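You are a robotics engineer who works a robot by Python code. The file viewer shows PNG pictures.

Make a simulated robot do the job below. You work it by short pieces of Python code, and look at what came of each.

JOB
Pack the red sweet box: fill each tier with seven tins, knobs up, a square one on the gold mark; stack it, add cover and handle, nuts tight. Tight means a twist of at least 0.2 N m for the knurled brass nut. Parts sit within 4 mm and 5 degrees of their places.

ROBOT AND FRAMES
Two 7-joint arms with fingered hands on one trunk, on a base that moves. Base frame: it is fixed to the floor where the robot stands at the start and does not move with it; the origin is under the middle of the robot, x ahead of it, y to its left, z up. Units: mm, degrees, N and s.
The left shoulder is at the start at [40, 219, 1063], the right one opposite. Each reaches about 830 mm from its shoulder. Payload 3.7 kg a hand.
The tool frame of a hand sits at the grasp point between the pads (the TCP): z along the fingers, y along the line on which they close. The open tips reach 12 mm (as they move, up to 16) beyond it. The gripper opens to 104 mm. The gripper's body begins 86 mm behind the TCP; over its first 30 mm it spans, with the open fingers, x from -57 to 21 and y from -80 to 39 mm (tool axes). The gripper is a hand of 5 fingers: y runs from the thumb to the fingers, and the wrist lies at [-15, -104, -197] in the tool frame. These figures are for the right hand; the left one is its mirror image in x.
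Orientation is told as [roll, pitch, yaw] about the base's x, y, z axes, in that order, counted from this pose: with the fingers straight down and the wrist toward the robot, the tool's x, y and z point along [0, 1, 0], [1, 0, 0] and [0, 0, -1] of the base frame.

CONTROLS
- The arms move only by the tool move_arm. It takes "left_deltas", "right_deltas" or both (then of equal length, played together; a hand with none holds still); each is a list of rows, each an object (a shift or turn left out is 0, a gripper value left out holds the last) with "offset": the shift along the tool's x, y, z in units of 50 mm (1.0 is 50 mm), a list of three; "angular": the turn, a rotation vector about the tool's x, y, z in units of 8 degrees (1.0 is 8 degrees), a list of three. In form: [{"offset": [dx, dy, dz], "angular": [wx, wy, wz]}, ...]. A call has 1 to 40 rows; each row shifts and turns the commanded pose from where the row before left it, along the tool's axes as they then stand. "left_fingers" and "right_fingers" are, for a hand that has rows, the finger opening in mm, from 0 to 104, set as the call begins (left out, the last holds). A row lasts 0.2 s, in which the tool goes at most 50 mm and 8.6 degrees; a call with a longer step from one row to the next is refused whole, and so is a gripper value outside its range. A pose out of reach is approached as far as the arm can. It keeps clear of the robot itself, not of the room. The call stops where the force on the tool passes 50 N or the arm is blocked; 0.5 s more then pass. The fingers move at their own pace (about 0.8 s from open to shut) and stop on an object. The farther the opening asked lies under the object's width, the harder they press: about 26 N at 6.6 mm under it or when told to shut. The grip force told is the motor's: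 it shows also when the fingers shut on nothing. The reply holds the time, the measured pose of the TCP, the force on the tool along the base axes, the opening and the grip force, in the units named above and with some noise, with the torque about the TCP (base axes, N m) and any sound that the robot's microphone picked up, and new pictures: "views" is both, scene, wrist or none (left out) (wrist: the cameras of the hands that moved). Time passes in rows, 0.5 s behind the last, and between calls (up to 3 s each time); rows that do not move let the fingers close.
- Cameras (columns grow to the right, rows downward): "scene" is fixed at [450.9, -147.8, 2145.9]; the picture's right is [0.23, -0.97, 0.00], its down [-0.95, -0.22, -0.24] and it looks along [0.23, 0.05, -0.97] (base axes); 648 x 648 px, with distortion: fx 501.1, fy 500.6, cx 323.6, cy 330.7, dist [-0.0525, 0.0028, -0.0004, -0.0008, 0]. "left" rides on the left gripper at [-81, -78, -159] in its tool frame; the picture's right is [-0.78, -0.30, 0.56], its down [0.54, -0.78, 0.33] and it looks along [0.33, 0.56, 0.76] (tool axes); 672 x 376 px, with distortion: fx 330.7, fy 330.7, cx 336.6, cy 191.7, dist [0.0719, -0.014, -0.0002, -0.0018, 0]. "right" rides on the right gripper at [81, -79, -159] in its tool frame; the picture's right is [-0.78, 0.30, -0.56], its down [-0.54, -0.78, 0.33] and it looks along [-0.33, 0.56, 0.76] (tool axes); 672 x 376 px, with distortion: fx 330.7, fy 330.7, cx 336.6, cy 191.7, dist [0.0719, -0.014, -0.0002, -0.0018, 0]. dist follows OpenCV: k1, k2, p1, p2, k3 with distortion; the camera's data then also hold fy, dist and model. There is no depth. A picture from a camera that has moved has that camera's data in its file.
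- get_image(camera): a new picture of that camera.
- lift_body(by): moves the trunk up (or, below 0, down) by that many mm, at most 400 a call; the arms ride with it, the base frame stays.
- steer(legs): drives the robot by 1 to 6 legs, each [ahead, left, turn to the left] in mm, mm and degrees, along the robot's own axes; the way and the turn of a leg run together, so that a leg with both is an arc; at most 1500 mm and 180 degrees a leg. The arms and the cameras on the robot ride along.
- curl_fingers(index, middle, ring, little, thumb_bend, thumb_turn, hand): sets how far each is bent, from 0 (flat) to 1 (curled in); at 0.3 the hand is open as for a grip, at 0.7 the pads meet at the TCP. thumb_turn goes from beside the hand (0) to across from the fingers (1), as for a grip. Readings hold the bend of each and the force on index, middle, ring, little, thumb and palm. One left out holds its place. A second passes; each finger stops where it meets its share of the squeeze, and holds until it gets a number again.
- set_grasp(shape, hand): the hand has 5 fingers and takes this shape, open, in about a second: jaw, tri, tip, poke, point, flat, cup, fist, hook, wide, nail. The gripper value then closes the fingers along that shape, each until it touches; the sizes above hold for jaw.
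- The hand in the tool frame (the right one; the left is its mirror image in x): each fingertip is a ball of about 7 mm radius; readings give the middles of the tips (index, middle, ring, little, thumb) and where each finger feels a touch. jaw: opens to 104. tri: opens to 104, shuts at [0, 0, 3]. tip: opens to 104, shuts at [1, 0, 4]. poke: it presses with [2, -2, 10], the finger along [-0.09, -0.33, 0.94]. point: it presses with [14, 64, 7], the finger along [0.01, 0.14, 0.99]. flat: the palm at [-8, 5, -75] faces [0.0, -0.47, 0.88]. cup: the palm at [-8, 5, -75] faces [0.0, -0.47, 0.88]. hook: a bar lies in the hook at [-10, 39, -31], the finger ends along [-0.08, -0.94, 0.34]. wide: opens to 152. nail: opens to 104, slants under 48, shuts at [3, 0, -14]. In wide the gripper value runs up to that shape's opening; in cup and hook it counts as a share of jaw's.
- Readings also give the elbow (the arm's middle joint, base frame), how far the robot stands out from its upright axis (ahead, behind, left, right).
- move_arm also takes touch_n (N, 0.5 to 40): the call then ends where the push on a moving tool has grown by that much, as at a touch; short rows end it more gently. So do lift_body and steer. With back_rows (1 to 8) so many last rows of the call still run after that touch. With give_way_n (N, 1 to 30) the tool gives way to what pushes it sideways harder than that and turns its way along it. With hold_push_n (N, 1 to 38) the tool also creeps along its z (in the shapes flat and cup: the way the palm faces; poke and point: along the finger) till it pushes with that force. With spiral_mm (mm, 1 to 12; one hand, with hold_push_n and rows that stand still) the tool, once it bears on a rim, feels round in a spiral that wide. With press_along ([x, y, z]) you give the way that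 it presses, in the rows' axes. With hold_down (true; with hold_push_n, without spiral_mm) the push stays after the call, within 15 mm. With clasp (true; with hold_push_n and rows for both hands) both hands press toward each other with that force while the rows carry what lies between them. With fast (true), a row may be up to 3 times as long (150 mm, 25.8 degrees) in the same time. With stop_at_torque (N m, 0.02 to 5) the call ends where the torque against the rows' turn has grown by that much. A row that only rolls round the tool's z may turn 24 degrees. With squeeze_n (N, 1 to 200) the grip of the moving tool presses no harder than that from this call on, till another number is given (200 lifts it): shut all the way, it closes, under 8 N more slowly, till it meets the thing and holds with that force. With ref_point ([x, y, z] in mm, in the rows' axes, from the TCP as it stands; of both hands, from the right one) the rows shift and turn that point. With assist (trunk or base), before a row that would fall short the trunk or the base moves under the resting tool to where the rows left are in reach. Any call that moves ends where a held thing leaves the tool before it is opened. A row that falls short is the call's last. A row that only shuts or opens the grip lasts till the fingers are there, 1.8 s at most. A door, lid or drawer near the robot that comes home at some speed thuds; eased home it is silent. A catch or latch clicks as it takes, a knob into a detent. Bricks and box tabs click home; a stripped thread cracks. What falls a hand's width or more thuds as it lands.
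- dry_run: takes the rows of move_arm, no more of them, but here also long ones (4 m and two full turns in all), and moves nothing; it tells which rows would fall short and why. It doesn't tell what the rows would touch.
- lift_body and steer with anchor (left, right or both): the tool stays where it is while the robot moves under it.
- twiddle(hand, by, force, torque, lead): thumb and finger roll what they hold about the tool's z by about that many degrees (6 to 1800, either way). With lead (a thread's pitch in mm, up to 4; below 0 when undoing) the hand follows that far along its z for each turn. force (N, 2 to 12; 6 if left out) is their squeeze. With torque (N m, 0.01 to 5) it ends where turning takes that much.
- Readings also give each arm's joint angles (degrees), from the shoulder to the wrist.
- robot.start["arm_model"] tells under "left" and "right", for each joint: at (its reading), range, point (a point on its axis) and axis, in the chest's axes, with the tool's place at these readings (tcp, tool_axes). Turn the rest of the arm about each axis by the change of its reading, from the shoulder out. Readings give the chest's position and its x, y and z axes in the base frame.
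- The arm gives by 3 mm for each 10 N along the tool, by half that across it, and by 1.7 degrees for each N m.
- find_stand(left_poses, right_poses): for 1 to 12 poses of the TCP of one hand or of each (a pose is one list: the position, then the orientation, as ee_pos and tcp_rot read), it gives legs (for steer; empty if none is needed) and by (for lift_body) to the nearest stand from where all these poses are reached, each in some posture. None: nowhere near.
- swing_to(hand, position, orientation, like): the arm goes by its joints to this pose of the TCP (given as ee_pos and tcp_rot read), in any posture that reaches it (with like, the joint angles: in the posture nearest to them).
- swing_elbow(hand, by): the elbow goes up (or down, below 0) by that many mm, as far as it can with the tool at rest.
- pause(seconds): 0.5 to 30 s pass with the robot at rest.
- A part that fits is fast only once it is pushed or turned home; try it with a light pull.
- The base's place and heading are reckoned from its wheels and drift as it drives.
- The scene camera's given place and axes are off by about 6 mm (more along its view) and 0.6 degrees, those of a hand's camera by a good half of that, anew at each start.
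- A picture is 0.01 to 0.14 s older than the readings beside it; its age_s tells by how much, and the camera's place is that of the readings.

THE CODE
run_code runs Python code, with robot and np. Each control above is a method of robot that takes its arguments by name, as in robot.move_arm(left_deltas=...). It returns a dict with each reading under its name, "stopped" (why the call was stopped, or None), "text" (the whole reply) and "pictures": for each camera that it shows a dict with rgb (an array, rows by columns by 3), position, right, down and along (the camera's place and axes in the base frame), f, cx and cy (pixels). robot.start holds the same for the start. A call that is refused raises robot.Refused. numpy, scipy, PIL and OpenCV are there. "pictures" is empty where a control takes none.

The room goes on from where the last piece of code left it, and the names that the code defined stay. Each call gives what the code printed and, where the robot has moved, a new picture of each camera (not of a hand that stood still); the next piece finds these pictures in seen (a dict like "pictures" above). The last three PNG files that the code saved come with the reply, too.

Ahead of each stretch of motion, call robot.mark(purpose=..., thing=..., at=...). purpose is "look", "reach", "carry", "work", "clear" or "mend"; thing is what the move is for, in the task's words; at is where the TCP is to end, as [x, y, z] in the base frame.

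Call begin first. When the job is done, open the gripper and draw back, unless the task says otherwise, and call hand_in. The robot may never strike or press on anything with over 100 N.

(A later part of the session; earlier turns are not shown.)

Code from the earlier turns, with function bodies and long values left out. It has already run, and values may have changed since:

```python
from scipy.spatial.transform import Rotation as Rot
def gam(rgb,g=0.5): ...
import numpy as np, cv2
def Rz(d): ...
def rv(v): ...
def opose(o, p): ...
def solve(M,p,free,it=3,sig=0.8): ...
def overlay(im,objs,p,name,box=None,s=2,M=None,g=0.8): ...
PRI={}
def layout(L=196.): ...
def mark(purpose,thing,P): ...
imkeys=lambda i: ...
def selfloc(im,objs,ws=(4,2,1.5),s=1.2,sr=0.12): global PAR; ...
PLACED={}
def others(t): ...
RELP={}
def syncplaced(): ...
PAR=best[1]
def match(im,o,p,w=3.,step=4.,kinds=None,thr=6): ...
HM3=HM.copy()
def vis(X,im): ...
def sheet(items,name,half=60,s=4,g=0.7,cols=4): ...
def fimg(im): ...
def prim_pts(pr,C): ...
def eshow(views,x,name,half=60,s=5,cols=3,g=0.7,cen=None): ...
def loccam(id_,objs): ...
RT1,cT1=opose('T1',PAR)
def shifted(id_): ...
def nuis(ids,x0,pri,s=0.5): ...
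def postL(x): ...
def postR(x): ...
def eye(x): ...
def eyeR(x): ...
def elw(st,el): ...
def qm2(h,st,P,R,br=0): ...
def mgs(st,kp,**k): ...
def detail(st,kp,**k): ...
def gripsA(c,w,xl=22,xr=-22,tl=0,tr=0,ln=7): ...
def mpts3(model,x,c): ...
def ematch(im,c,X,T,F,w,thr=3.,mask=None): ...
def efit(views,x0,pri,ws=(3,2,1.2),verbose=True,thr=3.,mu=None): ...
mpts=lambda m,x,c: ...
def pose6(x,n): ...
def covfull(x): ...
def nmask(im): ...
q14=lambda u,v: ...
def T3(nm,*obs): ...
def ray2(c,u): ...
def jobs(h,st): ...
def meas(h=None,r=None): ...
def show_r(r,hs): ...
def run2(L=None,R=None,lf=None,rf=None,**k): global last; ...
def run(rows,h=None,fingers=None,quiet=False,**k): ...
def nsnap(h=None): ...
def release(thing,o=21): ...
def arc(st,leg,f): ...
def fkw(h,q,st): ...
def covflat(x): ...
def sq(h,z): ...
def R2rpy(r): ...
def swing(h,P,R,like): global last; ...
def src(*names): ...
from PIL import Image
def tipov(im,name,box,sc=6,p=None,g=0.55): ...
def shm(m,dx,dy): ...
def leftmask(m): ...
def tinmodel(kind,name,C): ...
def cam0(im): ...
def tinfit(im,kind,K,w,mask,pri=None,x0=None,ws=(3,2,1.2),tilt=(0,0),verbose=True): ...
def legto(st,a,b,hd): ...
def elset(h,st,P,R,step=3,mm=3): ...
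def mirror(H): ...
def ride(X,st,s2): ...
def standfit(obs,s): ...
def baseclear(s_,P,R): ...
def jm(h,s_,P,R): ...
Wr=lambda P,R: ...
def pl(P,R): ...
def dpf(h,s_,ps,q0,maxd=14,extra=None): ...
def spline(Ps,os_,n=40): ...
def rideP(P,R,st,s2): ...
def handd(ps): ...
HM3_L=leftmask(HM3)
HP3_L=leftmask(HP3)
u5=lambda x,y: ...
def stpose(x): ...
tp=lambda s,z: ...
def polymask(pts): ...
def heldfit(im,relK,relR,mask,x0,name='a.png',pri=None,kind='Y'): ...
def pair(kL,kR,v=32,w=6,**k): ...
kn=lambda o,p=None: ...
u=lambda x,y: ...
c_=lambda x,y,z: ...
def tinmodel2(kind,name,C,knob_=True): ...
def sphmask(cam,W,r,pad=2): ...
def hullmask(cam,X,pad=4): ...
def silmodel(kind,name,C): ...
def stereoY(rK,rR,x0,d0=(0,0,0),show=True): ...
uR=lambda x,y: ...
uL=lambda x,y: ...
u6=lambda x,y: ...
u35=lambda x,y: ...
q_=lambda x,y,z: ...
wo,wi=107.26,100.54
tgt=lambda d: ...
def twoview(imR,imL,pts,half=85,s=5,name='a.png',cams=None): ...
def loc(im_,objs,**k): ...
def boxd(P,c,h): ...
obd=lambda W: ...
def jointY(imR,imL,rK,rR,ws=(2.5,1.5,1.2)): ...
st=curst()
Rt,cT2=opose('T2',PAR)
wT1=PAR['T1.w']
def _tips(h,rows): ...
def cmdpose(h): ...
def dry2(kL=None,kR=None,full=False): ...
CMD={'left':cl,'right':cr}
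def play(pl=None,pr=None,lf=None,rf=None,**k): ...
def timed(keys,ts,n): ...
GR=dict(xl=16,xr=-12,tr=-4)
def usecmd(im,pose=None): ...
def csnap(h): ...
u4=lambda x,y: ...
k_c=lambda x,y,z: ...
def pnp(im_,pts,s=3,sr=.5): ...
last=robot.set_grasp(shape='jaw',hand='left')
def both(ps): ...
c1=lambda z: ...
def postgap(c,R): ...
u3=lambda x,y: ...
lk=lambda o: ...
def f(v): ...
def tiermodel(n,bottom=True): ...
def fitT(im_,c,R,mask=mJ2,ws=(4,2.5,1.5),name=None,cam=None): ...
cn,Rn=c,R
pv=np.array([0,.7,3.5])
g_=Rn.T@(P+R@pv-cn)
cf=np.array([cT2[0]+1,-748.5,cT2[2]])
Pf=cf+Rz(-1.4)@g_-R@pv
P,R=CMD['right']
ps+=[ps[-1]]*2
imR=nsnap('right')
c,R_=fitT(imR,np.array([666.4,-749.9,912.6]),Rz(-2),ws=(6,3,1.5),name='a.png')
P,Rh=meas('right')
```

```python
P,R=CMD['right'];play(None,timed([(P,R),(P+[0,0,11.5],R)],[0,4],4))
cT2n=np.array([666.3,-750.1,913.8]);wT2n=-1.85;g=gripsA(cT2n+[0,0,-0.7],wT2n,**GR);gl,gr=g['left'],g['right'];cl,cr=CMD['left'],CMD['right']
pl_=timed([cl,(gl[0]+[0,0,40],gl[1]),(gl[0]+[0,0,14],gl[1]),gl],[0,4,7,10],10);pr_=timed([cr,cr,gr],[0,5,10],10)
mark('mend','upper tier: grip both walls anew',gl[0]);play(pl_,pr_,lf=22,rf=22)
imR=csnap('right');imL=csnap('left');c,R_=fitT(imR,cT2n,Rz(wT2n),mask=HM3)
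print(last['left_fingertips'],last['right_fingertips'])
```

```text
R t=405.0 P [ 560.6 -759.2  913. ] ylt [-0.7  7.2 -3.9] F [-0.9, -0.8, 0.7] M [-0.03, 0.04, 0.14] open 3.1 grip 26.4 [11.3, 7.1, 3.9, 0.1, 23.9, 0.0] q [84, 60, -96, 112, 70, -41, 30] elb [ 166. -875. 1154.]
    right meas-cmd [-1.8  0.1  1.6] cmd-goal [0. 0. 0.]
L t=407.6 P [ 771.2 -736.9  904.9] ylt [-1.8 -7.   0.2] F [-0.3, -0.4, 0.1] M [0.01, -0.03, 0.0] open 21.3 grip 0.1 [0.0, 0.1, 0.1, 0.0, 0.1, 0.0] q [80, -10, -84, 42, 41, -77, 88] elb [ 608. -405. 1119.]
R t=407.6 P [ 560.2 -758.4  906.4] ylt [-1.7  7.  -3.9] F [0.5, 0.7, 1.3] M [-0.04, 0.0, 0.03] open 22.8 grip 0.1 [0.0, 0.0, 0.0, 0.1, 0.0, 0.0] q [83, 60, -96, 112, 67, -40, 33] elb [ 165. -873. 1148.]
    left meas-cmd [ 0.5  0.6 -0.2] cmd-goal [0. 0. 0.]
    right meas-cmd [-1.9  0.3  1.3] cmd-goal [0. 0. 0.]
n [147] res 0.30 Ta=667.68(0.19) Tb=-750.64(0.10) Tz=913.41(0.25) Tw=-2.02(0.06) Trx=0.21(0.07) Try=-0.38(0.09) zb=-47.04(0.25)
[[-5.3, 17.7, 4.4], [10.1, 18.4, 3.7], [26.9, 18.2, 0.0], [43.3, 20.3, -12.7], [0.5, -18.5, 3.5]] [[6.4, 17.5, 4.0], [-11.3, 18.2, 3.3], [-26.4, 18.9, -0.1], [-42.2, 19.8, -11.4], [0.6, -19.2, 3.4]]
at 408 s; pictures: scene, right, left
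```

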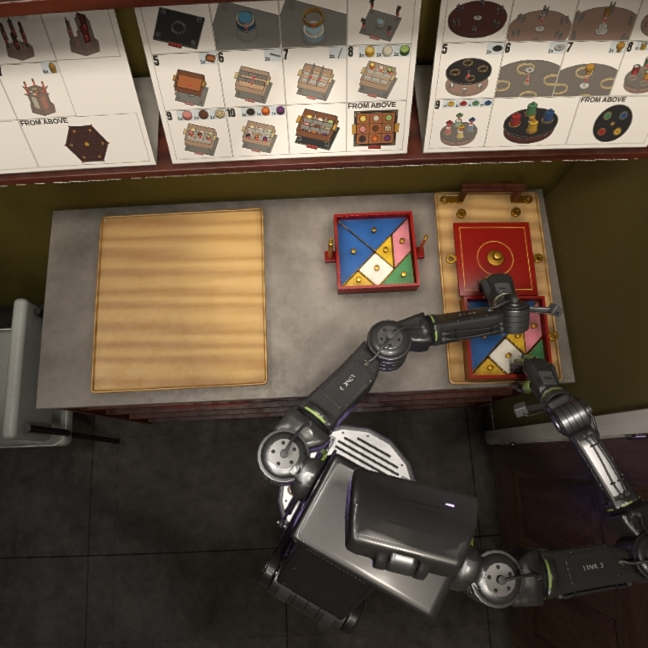

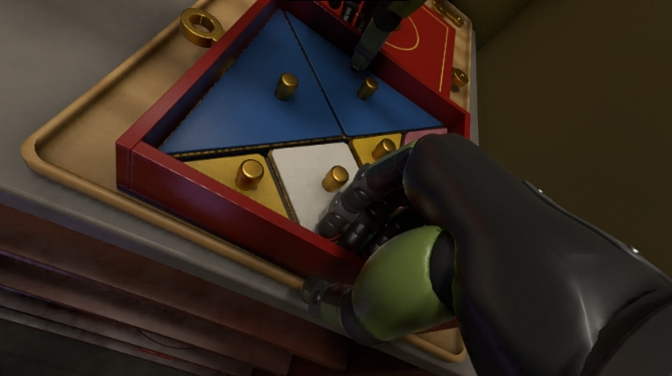

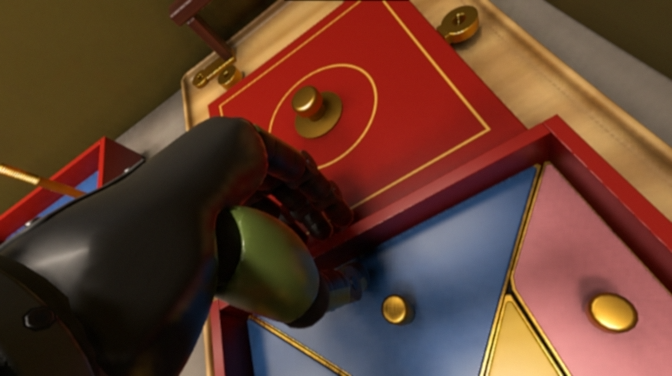

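```python
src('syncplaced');print(RELP)
def tierfit(im_,t,tins,p0=None,free=True,ws=(4,2.5,1.5,1.2)):
    p=dict(p0 or PAR);kt=[t+f for f in('.a','.b','.z','.w')];ki=imkeys(im_['id'])[3:];kk=[o+f for o in tins for f in('.a','.b','.w')]
    old=dict(PRI)
    for k_ in kk+kt: PRI[k_]=(p[k_],3)
    PRI[t+'.z']=(p[t+'.z'],.01);ki=imkeys(im_['id'])
    for k_ in ki: PRI[k_]=(0,1.2 if '.r' not in k_ else .15)
    for w in ws:
        M_=[(im_,o,match(im_,o,p,w=w,step=2.5)) for o in [t]+tins];p,sd_,r=solve(M_,p,kk+kt+ki)
    PRI.clear();PRI.update(old);Rt_,ct_=opose(t,p);print(im_['id'],len(r),np.std(r).round(2),t,ct_,round(p[t+'.w'],2));out={}
    for (tt,s_),o in PLACED.items():
        if o in tins:
            R_,c_=opose(o,p);l=Rt_.T@(c_+R_@[PAR['ko'+o[0]],0,0]-ct_);(a_,b_),w_=layout(199.6)[s_];per={'W':90,'P':180}.get(s_,360)
            print('  ',s_,(l[:2]-[a_,b_]).round(1),'%.1f'%((p[o+'.w']-p[t+'.w']-w_+per/2)%per-per/2),'sd',np.round([sd_[o+f] for f in('.a','.b','.w')],1))
    return p,M_
T2old={k_:PAR[k_] for k_ in('T2.a','T2.b','T2.z','T2.w')}
PAR.update({'T2.a':666.8,'T2.b':-750.3,'T2.w':-1.9});syncplaced()
imR['mask']=HM3|polymask([(330,0),(430,0),(365,72),(345,68)]);imR['kinds']=('rimo_n','rimo_f','rimi_n','rimi_f','bot');imR['notbot']=True
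p,M_=tierfit(imR,'T2',['B1_p','B3_p','W2_p','Y1_p','Y4_p']);overlay(imR,['T2','B1_p','B3_p','W2_p','Y1_p','Y4_p'],p,'a.png',(100,0,480,290),4,M_,g=.6)
imL['mask']=HM3_L;imL['kinds']=('rimo_n','rimo_f','rimi_n','rimi_f');imL['notbot']=True
p2,M_=tierfit(imL,'T2',['B3_p','P1_p','Y4_p'],p0=p);overlay(imL,['T2','B3_p','P1_p','Y4_p'],p2,'b.png',(200,100,672,376),3.5,M_,g=.6)
```

```text
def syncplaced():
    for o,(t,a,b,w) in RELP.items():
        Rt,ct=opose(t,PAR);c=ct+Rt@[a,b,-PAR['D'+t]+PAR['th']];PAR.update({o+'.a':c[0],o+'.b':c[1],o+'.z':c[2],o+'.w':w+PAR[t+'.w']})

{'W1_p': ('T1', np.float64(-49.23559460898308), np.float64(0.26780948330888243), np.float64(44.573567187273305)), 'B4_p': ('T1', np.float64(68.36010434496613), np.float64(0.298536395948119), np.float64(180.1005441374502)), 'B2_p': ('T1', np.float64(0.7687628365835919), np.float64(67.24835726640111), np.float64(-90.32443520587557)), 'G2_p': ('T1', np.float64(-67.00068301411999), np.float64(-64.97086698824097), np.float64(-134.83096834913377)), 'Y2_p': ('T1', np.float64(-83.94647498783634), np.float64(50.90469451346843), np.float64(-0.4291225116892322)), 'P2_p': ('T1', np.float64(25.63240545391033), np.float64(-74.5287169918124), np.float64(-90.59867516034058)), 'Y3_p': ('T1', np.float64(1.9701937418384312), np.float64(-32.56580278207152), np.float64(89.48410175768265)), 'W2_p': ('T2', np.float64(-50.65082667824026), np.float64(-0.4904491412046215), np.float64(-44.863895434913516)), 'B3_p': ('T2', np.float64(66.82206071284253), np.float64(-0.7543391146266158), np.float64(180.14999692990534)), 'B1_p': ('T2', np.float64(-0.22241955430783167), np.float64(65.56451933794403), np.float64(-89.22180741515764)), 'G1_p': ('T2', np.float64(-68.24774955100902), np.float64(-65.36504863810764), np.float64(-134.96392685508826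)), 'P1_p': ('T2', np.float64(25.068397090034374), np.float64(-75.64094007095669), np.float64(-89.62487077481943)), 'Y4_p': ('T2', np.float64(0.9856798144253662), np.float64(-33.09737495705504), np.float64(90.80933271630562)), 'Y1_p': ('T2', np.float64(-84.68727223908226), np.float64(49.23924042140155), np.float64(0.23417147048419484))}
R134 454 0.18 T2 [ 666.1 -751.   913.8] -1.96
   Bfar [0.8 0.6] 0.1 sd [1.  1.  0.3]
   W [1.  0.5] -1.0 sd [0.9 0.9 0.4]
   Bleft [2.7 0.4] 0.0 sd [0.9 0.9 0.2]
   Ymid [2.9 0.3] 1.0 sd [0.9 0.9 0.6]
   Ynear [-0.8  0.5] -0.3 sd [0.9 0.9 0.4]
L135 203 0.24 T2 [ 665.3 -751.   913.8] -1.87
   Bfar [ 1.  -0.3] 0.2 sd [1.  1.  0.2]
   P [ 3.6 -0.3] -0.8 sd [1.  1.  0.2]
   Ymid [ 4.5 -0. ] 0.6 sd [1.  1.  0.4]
at 408 s; pictures: a.png, b.png
```

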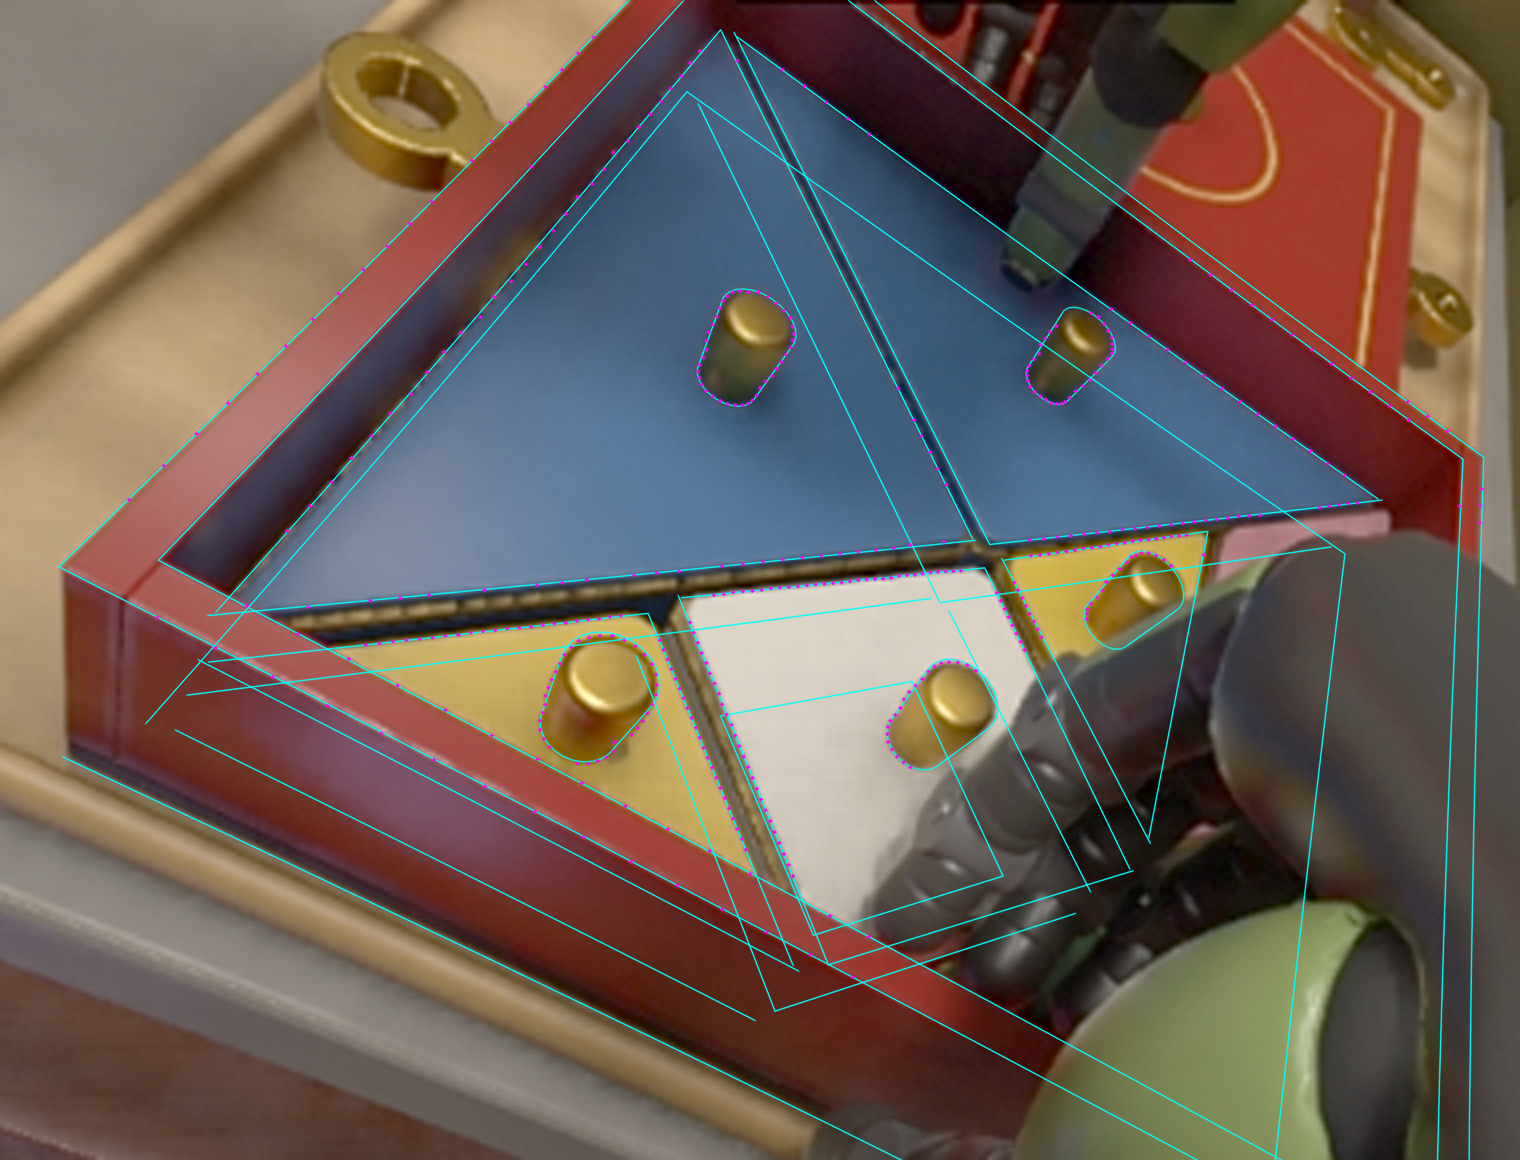

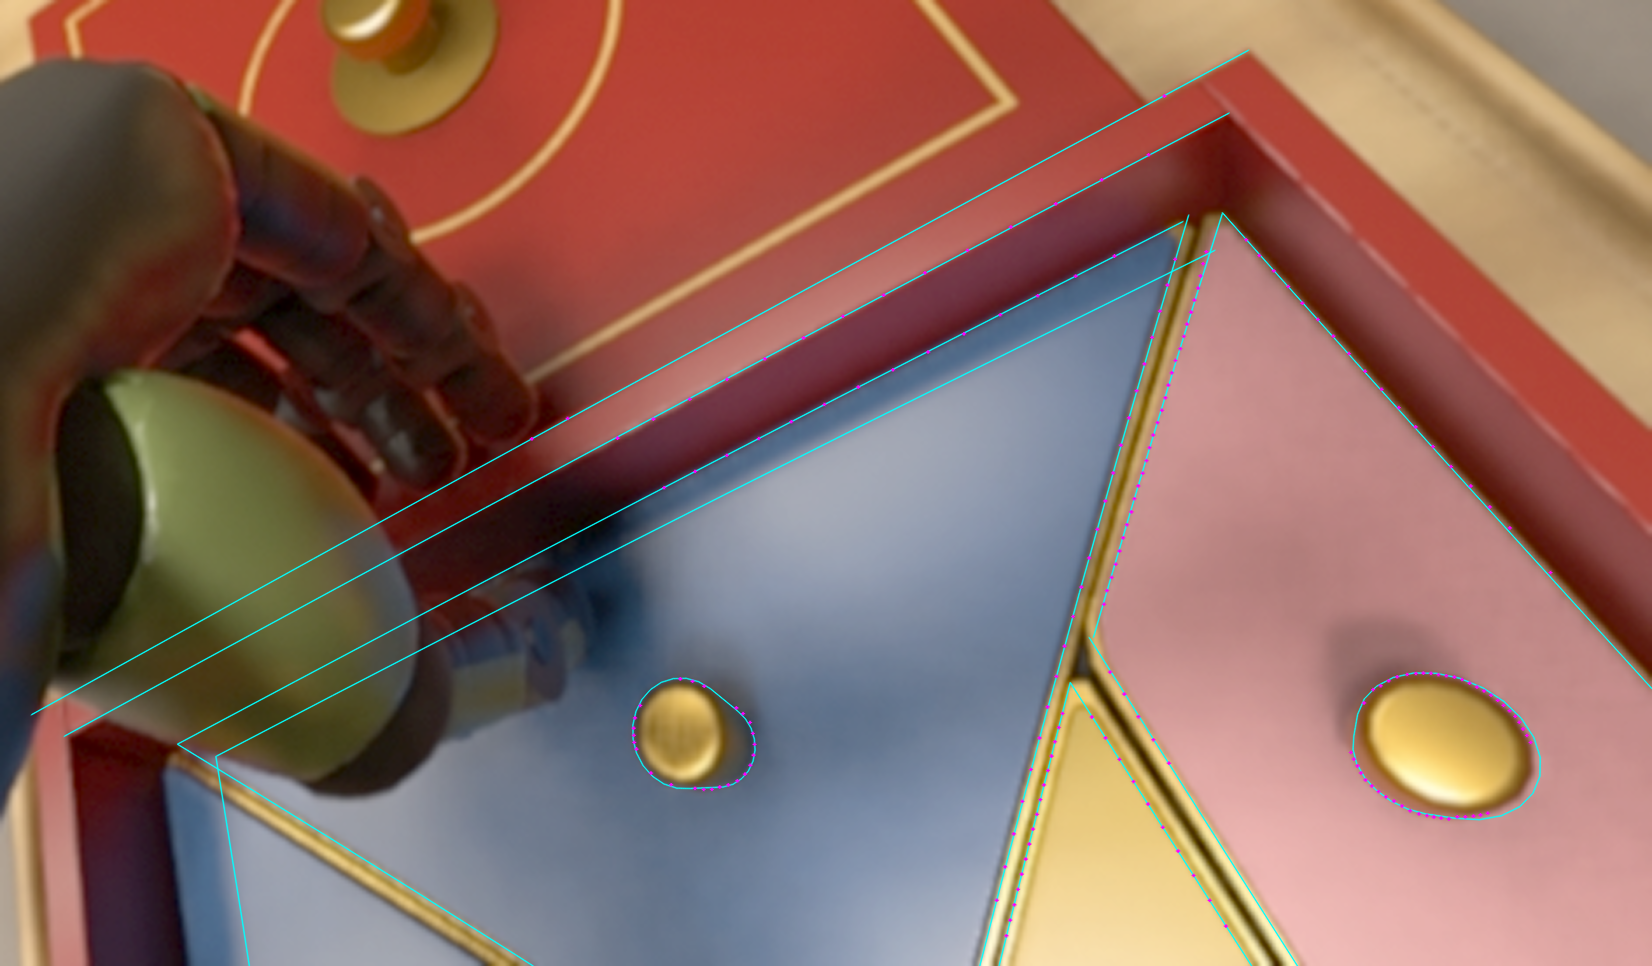

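```python
TC=(np.array([666.3,-750.5,913.8]),Rz(-1.9));GRIP={h:(TC[1].T@(CMD[h][0]-TC[0]),TC[1].T@CMD[h][1]) for h in CMD};print({h:GRIP[h][0] for h in GRIP})
kk_=lambda a,b,z,w:(np.array([a,b,z],float),Rz(w))
KEYS=[TC,kk_(666,-749,934,-1.9),kk_(668,-690,937,-1.5),kk_(672,-500,937,0),kk_(690,-432,962,wT1),kk_(740,-425.6,969,wT1),kk_(860,-424.3,969,wT1),kk_(888,-424,1004,wT1),kk_(cT1[0],cT1[1],1012,wT1),kk_(cT1[0],cT1[1],957,wT1)]
pl_,pr_=both(KEYS);print([[round(qm2(h,st,*p)[0]) for p in pp] for h,pp in(('left',pl_),('right',pr_))]);t_=dry2(pl_,pr_);print(t_)
if t_.startswith('every'):
    play([CMD['left']]*6,[CMD['right']]*6,lf=0,rf=0,squeeze_n=22)
    for h in('left','right'): print(h,last.get(h+'_touch'),last[h+'_fingertips'])
    mark('carry','upper tier onto the lower one',cT1+[103.9,16,39])
    ps=timed(KEYS[:2],[0,7],7);play(*both(ps));TC=ps[-1]
    for h in('left','right'): print(h,last.get(h+'_touch'),last[h+'_fingertips'])
    def seat(name=None):
        im_=csnap('right');c,R_=fitT(im_,*TC,name=name);P,Rh=CMD['right'];print('   tips in tier frame',[(R_.T@(P+Rh@t-c)).round(1).tolist() for t in np.array(last['right_fingertips'])][::2],'tier - plan',c-TC[0]);return im_,c,R_
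    imR,c,R_=seat()
```

```text
{'left': array([103.9,  16.5,  -8.7]), 'right': array([-103.9,  -11.7,   -8.7])}
[[13, 14, 29, 35, 28, 38, 50, 50, 44, 44], [18, 19, 18, 15, 20, 32, 20, 17, 12, 12]]
every row is in reach
L t=409.8 P [ 771.5 -736.8  904.6] ylt [-2.1 -6.8 -0. ] F [1.28, 0.98, 0.31] M [0.05, 0.0, -0.19] open 0.8 grip 21.9 [10.8, 7.0, 2.0, 3.3, 21.3, 0.0] q [80, -10, -84, 42, 41, -77, 88] elb [ 608. -405. 1119.]
R t=409.8 P [ 560.4 -758.7  906.4] ylt [-1.5  7.  -3.7] F [1.08, -0.37, 0.33] M [-0.01, 0.03, 0.09] open 1.4 grip 21.5 [12.7, 5.0, 2.9, 1.9, 21.1, 0.0] q [83, 60, -96, 112, 67, -40, 33] elb [ 165. -873. 1148.]
    left meas-cmd [ 0.8  0.7 -0.5] cmd-goal [0. 0. 0.]
    right meas-cmd [-1.6  0.1  1.3] cmd-goal [0. 0. 0.]
left [[-8.0, 3.6, 4.0], [11.1, 3.2, 4.6], [27.5, 2.4, 0.2], [43.7, 2.1, -11.5], [-0.9, -3.7, 3.4]] [[-7.9, 7.9, 4.2], [10.7, 7.0, 4.2], [27.2, 8.4, -0.2], [42.8, 7.3, -11.9], [-0.4, -9.1, 3.9]]
right [[7.9, 3.1, 4.3], [-12.1, 3.1, 2.6], [-26.9, 3.8, 0.4], [-42.3, 4.1, -13.4], [0.6, -3.8, 3.0]] [[8.1, 7.7, 4.1], [-12.0, 8.4, 3.8], [-28.7, 8.6, 0.3], [-42.4, 9.6, -11.7], [0.2, -7.5, 3.1]]
L t=411.8 P [ 771.9 -736.1  923.9] ylt [-2.1 -7.   0.2] F [1.1, 1.8, -3.7] M [0.02, 0.01, -0.18] open 0.2 grip 22.2 [9.8, 6.5, 2.0, 3.3, 20.7, 0.1] q [81, -8, -83, 44, 42, -79, 87] elb [ 612. -401. 1125.]
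R t=411.8 P [ 560.8 -757.2  925. ] ylt [-1.7  7.1 -4. ] F [-0.5, -0.3, -5.4] M [0.03, 0.03, 0.15] open 0.9 grip 22.0 [11.0, 4.6, 3.0, 2.2, 21.4, 0.0] q [85, 61, -95, 113, 69, -43, 33] elb [ 164. -873. 1155.]
    left meas-cmd [ 1.6 -0.1 -1.4] cmd-goal [0. 0. 0.]
    right meas-cmd [-1.   0.  -0.3] cmd-goal [0. 0. 0.]
left [[-8.5, 1.6, 4.8], [11.1, 1.8, 3.8], [27.0, 2.2, -0.4], [41.6, 2.0, -12.0], [0.5, -4.7, 3.0]] [[-7.9, 7.9, 4.2], [10.7, 7.0, 4.2], [27.2, 8.4, -0.2], [42.3, 6.6, -11.9], [0.0, -9.1, 2.5]]
right [[8.4, 3.1, 3.9], [-12.6, 3.3, 2.6], [-27.2, 2.9, 0.0], [-42.1, 4.4, -12.4], [1.4, -3.4, 3.7]] [[8.2, 6.6, 3.5], [-12.2, 7.6, 2.8], [-27.0, 8.4, -0.4], [-42.1, 9.4, -13.0], [1.2, -8.7, 2.8]]
n [162] res 0.30 Ta=665.72(0.09) Tb=-749.11(0.06) Tz=932.28(0.13) Tw=-2.29(0.05) Trx=0.35(0.07) Try=0.32(0.06) zb=-47.05(0.19)
   tips in tier frame [[-96.7, -3.8, -9.5], [-94.9, -39.2, -9.6], [-112.0, -10.8, -10.8]] tier - plan [-0.3 -0.1 -1.7]
at 412 s; pictures: scene, right, left
```

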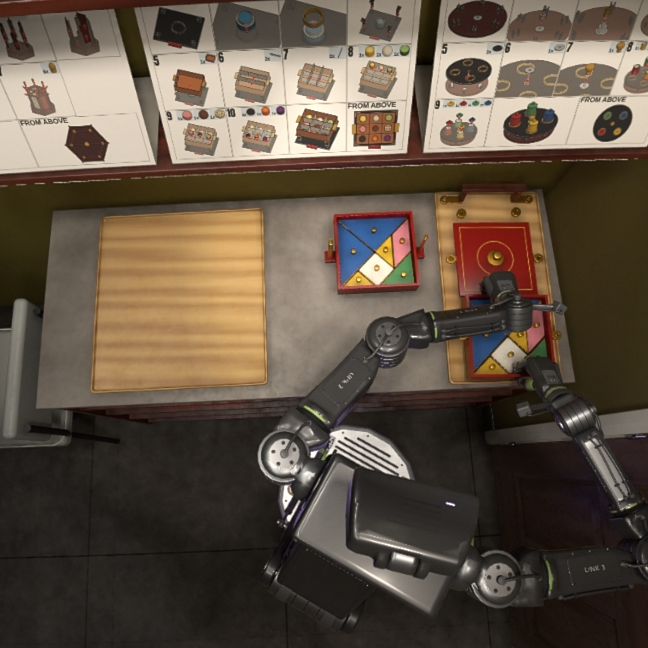

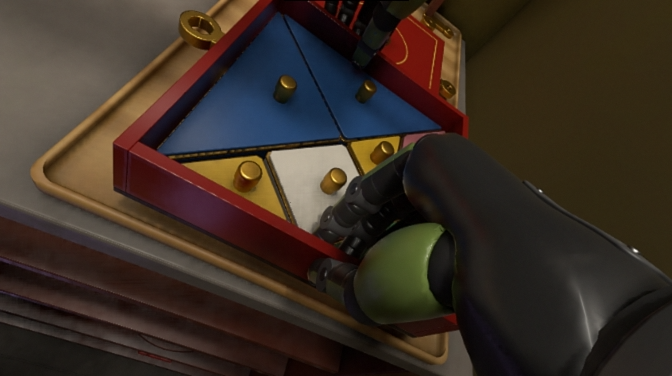

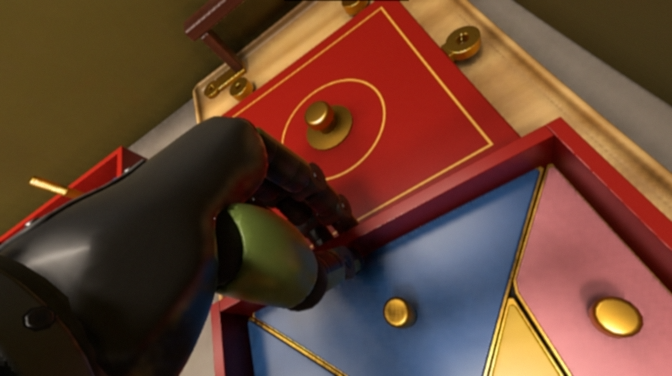

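```python
imLa=csnap('left')
ps=timed([TC,KEYS[2],kk_(670,-560,937,-.5),kk_(673,-470,939,.3)],[0,8,19,29],29);print([round(np.linalg.norm(a[0]-b[0])) for a,b in zip(ps[:-1],ps[1:])])
r=play(*both(ps))
for h in('left','right'): print(h,last.get(h+'_touch'),last[h+'_fingertips'])
if not r['stopped']:
    TC=ps[-1];imR,c,R_=seat()
imL=csnap('left');Image.fromarray(gam(np.hstack([imLa['c']['rgb'][100:376,280:660],imL['c']['rgb'][100:376,280:660]]),.6)).resize((1900,690),Image.BICUBIC).save('b.png')
```

```text
[2, 4, 7, 8, 9, 10, 10, 9, 10, 11, 12, 12, 13, 13, 13, 13, 12, 12, 11, 11, 12, 12, 12, 11, 10, 9, 7, 5, 2]
L t=418.2 P [ 776.6 -450.3  930.5] ylt [-0.2 -6.8  0.1] F [0.4, 1.3, -4.5] M [-0.03, 0.02, -0.31] open 0.2 grip 21.8 [9.4, 6.2, 1.6, 5.5, 21.4, 0.0] q [77, 46, -83, 114, 44, -91, 100] elb [ 691. -115. 1123.]
R t=418.2 P [ 568.6 -479.4  930.9] ylt [ 0.1  7.1 -3.9] F [-1.7, -0.7, -5.1] M [0.0, 0.03, 0.13] open 1.4 grip 22.0 [10.8, 4.0, 3.9, 2.0, 21.9, 0.0] q [80, 22, -92, 129, 39, -76, 83] elb [ 355. -798. 1116.]
    left meas-cmd [-0.2  2.7  0.2] cmd-goal [0. 0. 0.]
    right meas-cmd [-0.6  2.9  0.6] cmd-goal [0. 0. 0.]
left [[-5.9, 2.6, 3.0], [9.7, 2.4, 4.0], [26.7, 2.4, 0.9], [43.3, 1.4, -11.6], [-1.0, -5.1, 3.3]] [[-5.9, 6.1, 2.9], [9.7, 7.0, 4.4], [26.8, 6.6, 1.5], [42.8, 6.3, -11.7], [-1.0, -9.7, 2.4]]
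right [[7.7, 2.6, 3.1], [-10.4, 1.7, 2.8], [-28.0, 2.8, -0.6], [-41.7, 3.0, -11.8], [0.9, -4.9, 3.2]] [[8.2, 6.6, 3.5], [-9.5, 7.2, 3.1], [-28.0, 6.4, -0.6], [-42.0, 7.3, -13.0], [1.2, -8.7, 2.8]]
n [159] res 0.31 Ta=671.92(0.09) Tb=-469.96(0.06) Tz=938.24(0.13) Tw=0.06(0.05) Trx=1.01(0.07) Try=-0.16(0.06) zb=-47.22(0.20)
   tips in tier frame [[-96.0, -3.8, -9.6], [-96.3, -40.2, -9.3], [-111.3, -10.8, -10.7]] tier - plan [-1.1  0.  -0.8]
at 418 s; pictures: scene, right, left, b.png
```

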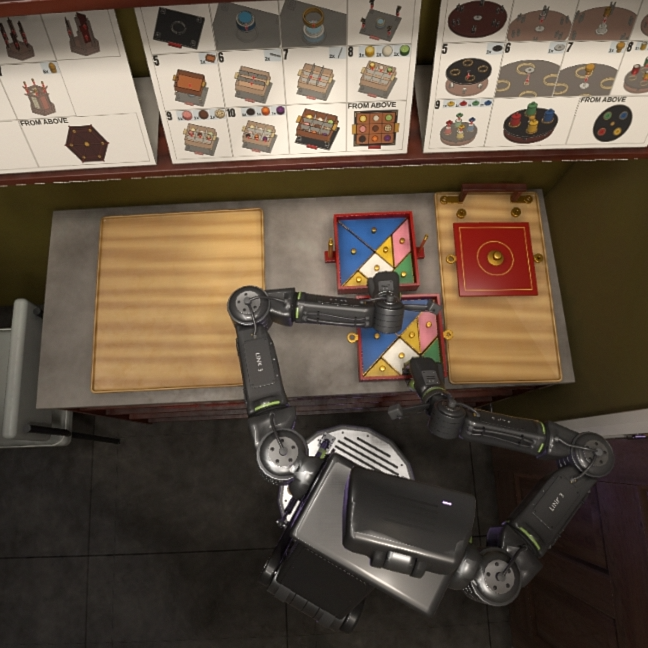

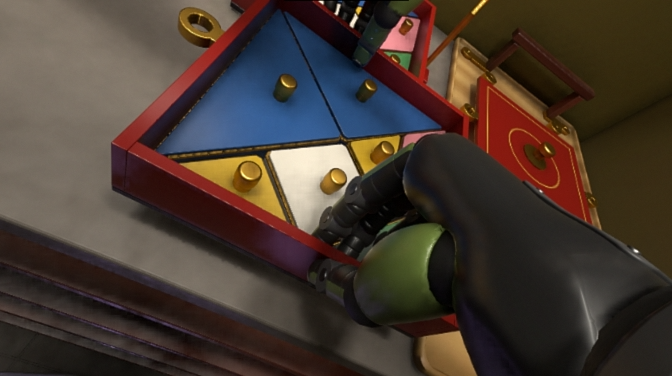

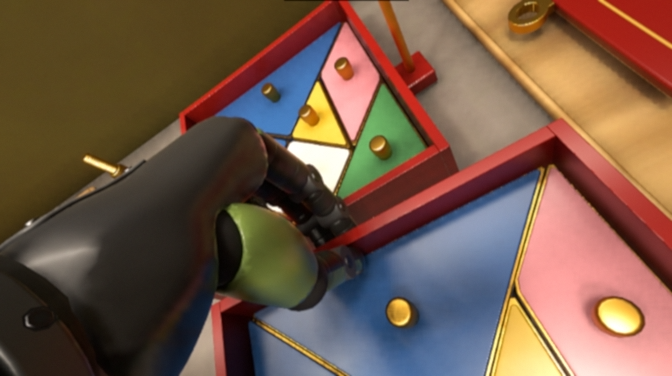

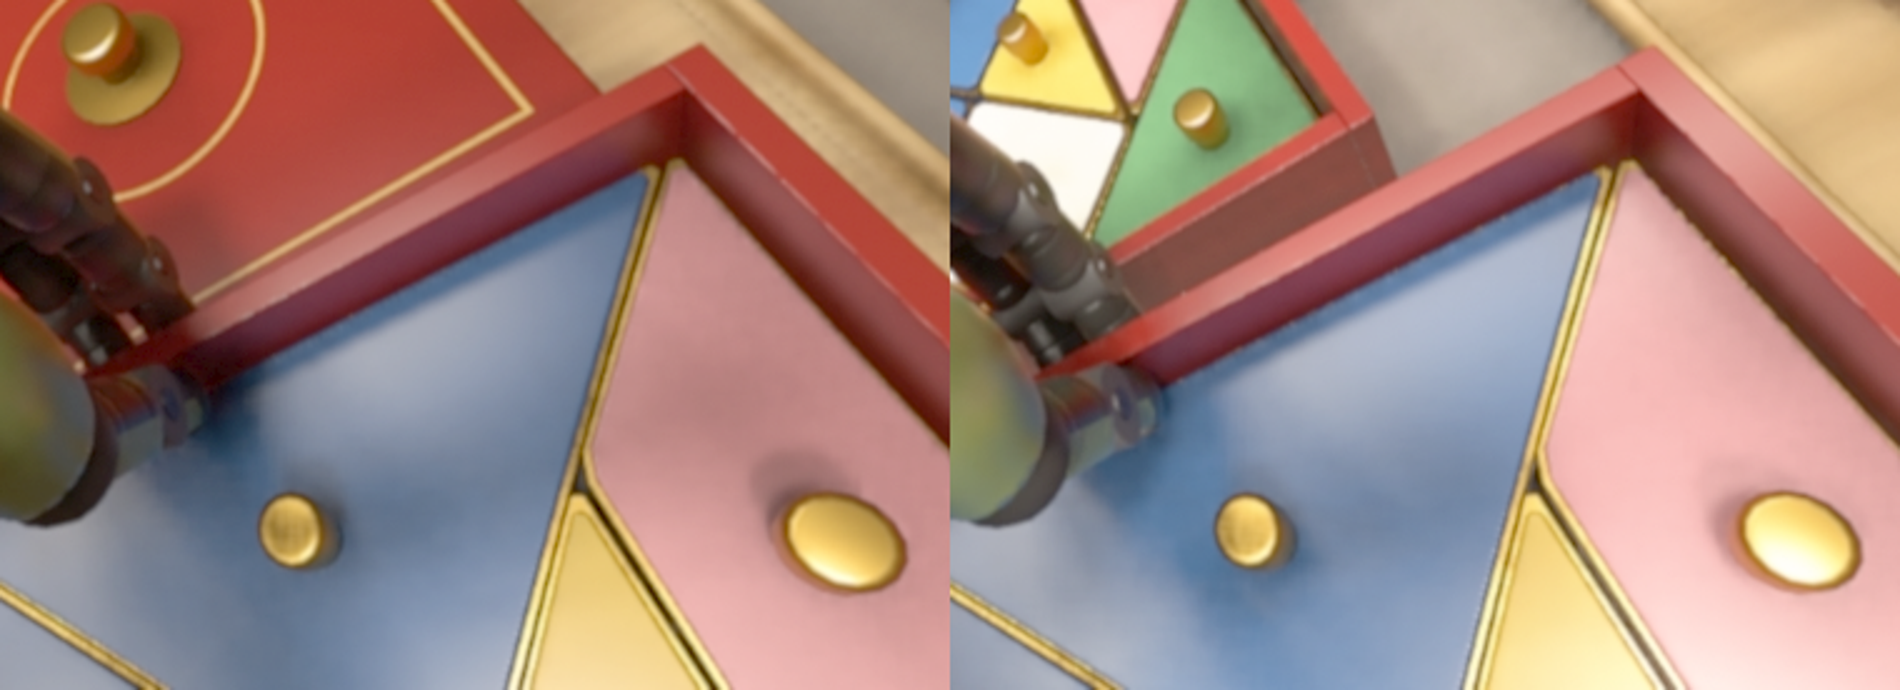

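```python
def T2mask(cam,c,R):
    X=np.array([[x*wo,y*wo,z] for x in(1,-1) for y in(1,-1) for z in(0,-47)])@R.T+c;d=(X-cam['position'])@cam['along']
    pts_=[A+(B-A)*f for A in X for B in X for f in np.linspace(0,1,12)];pts_=np.array(pts_);D=pts_-cam['position'];pts_=pts_[(D@cam['along'])>0.5*np.linalg.norm(D,axis=1)]
    return hullmask(cam,pts_,3)
imL['mask']=HP3_L|T2mask(cam0(imL),*TC);imL['kinds']=('rimo_n','rimo_f','rimi_n','rimi_f');imL['notbot']=True
objs=['T1']+others('T1');P2,R2=selfloc(imL,objs,s=2,sr=.2,ws=(5,3,1.5));pl1=dict(selfloc.p);overlay(imL,objs,pl1,'a.png',(170,0,480,240),4.5,selfloc.M,g=.6)
print('left true - cmd',P2-CMD['left'][0],np.degrees(Rot.from_matrix(R2@CMD['left'][1].T).as_rotvec()))
```

```text
selfloc n=471 res 0.39 dTCP [ 0.9  3.9 -0.7] drot [0.15, -0.03, -0.7] sd [0.28, 0.51, 0.71]
left true - cmd [ 0.9  3.9 -0.7] [ 0.1 -0.  -0.7]
at 418 s; pictures: a.png
```

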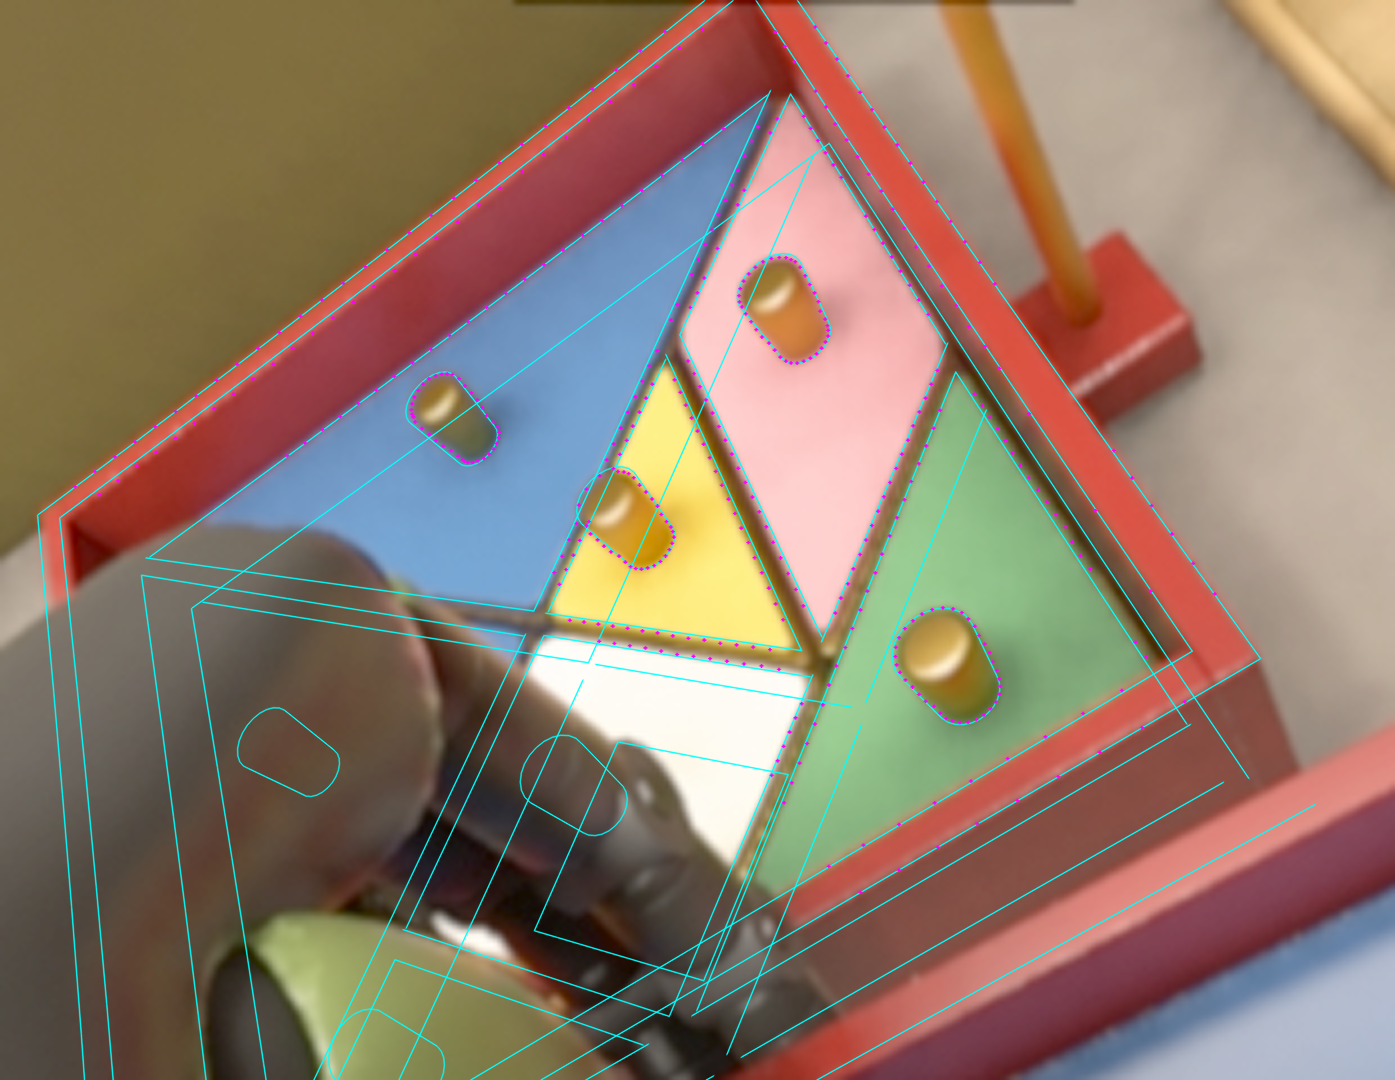

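```python
Rr_=rv([-.8,0,0])@Rz(wT1+.3);kr_=lambda a,b,z:(np.array([a,b,z],float),Rr_)
ps=timed([TC,(np.array([684,-440,962.]),rv([-.4,0,0])@Rz(.7)),kr_(730,-429.5,971),kr_(800,-428.5,971),kr_(868,-427.8,971)],[0,7,12,18,26],26);print([round(np.linalg.norm(a[0]-b[0])) for a,b in zip(ps[:-1],ps[1:])])
print([(round(c[0]+107.3-809),round(c[2]-47-910.7)) for c,R in ps[3:12]]);pl_,pr_=both(ps);t_=dry2(pl_,pr_);print(t_)
if t_.startswith('every'):
    r=play(pl_,pr_)
    for h in('left','right'): print(h,last.get(h+'_touch'))
    if not r['stopped']:
        TC=ps[-1];imR,c,R_=seat('a.png')
```

```text
[2, 4, 6, 7, 8, 7, 5, 6, 9, 11, 12, 11, 11, 12, 12, 12, 12, 11, 11, 11, 11, 11, 10, 8, 5, 2]
[(-26, -11), (-25, -7), (-23, -3), (-20, 1), (-18, 4), (-13, 7), (-4, 9), (6, 11), (17, 13)]
every row is in reach
L t=424.4 P [ 971.9 -409.3  964.2] ylt [ 0.9 -7.6 -0.3] F [1.3, 1.8, -4.8] M [0.0, 0.06, -0.38] open 0.0 grip 21.8 [7.8, 6.2, 2.1, 6.7, 21.9, 0.1] q [83, 45, -79, 74, 53, -70, 68] elb [ 697. -126. 1143.]
R t=424.4 P [ 763.1 -441.4  960.9] ylt [ 0.9  6.5 -3.9] F [-0.8, -1.3, -5.6] M [0.01, 0.04, 0.18] open 1.0 grip 22.5 [10.5, 3.4, 4.6, 2.0, 21.6, 0.0] q [85, -2, -87, 81, 54, -63, 60] elb [ 443. -695. 1143.]
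    left meas-cmd [0.3 0.5 2.2] cmd-goal [0. 0. 0.]
    right meas-cmd [-1.2 -0.2 -1.6] cmd-goal [0. 0. 0.]
left [[-5.4, 2.2, 2.9], [11.8, 1.8, 4.4], [27.1, 1.6, 1.3], [42.4, 1.2, -12.0], [-1.5, -5.1, 2.6]]
right [[9.5, 1.9, 2.2], [-11.4, 1.3, 3.0], [-28.1, 1.5, -0.7], [-42.7, 3.3, -10.4], [0.6, -4.4, 2.8]]
n [159] res 0.30 Ta=866.82(0.08) Tb=-428.06(0.06) Tz=970.43(0.13) Tw=0.66(0.05) Trx=0.82(0.07) Try=-0.30(0.06) zb=-46.83(0.18)
   tips in tier frame [[-95.9, -3.7, -9.5], [-95.3, -39.3, -8.0], [-111.2, -10.7, -10.4]] tier - plan [-1.2 -0.3 -0.6]
at 424 s; pictures: scene, right, left, a.png
```

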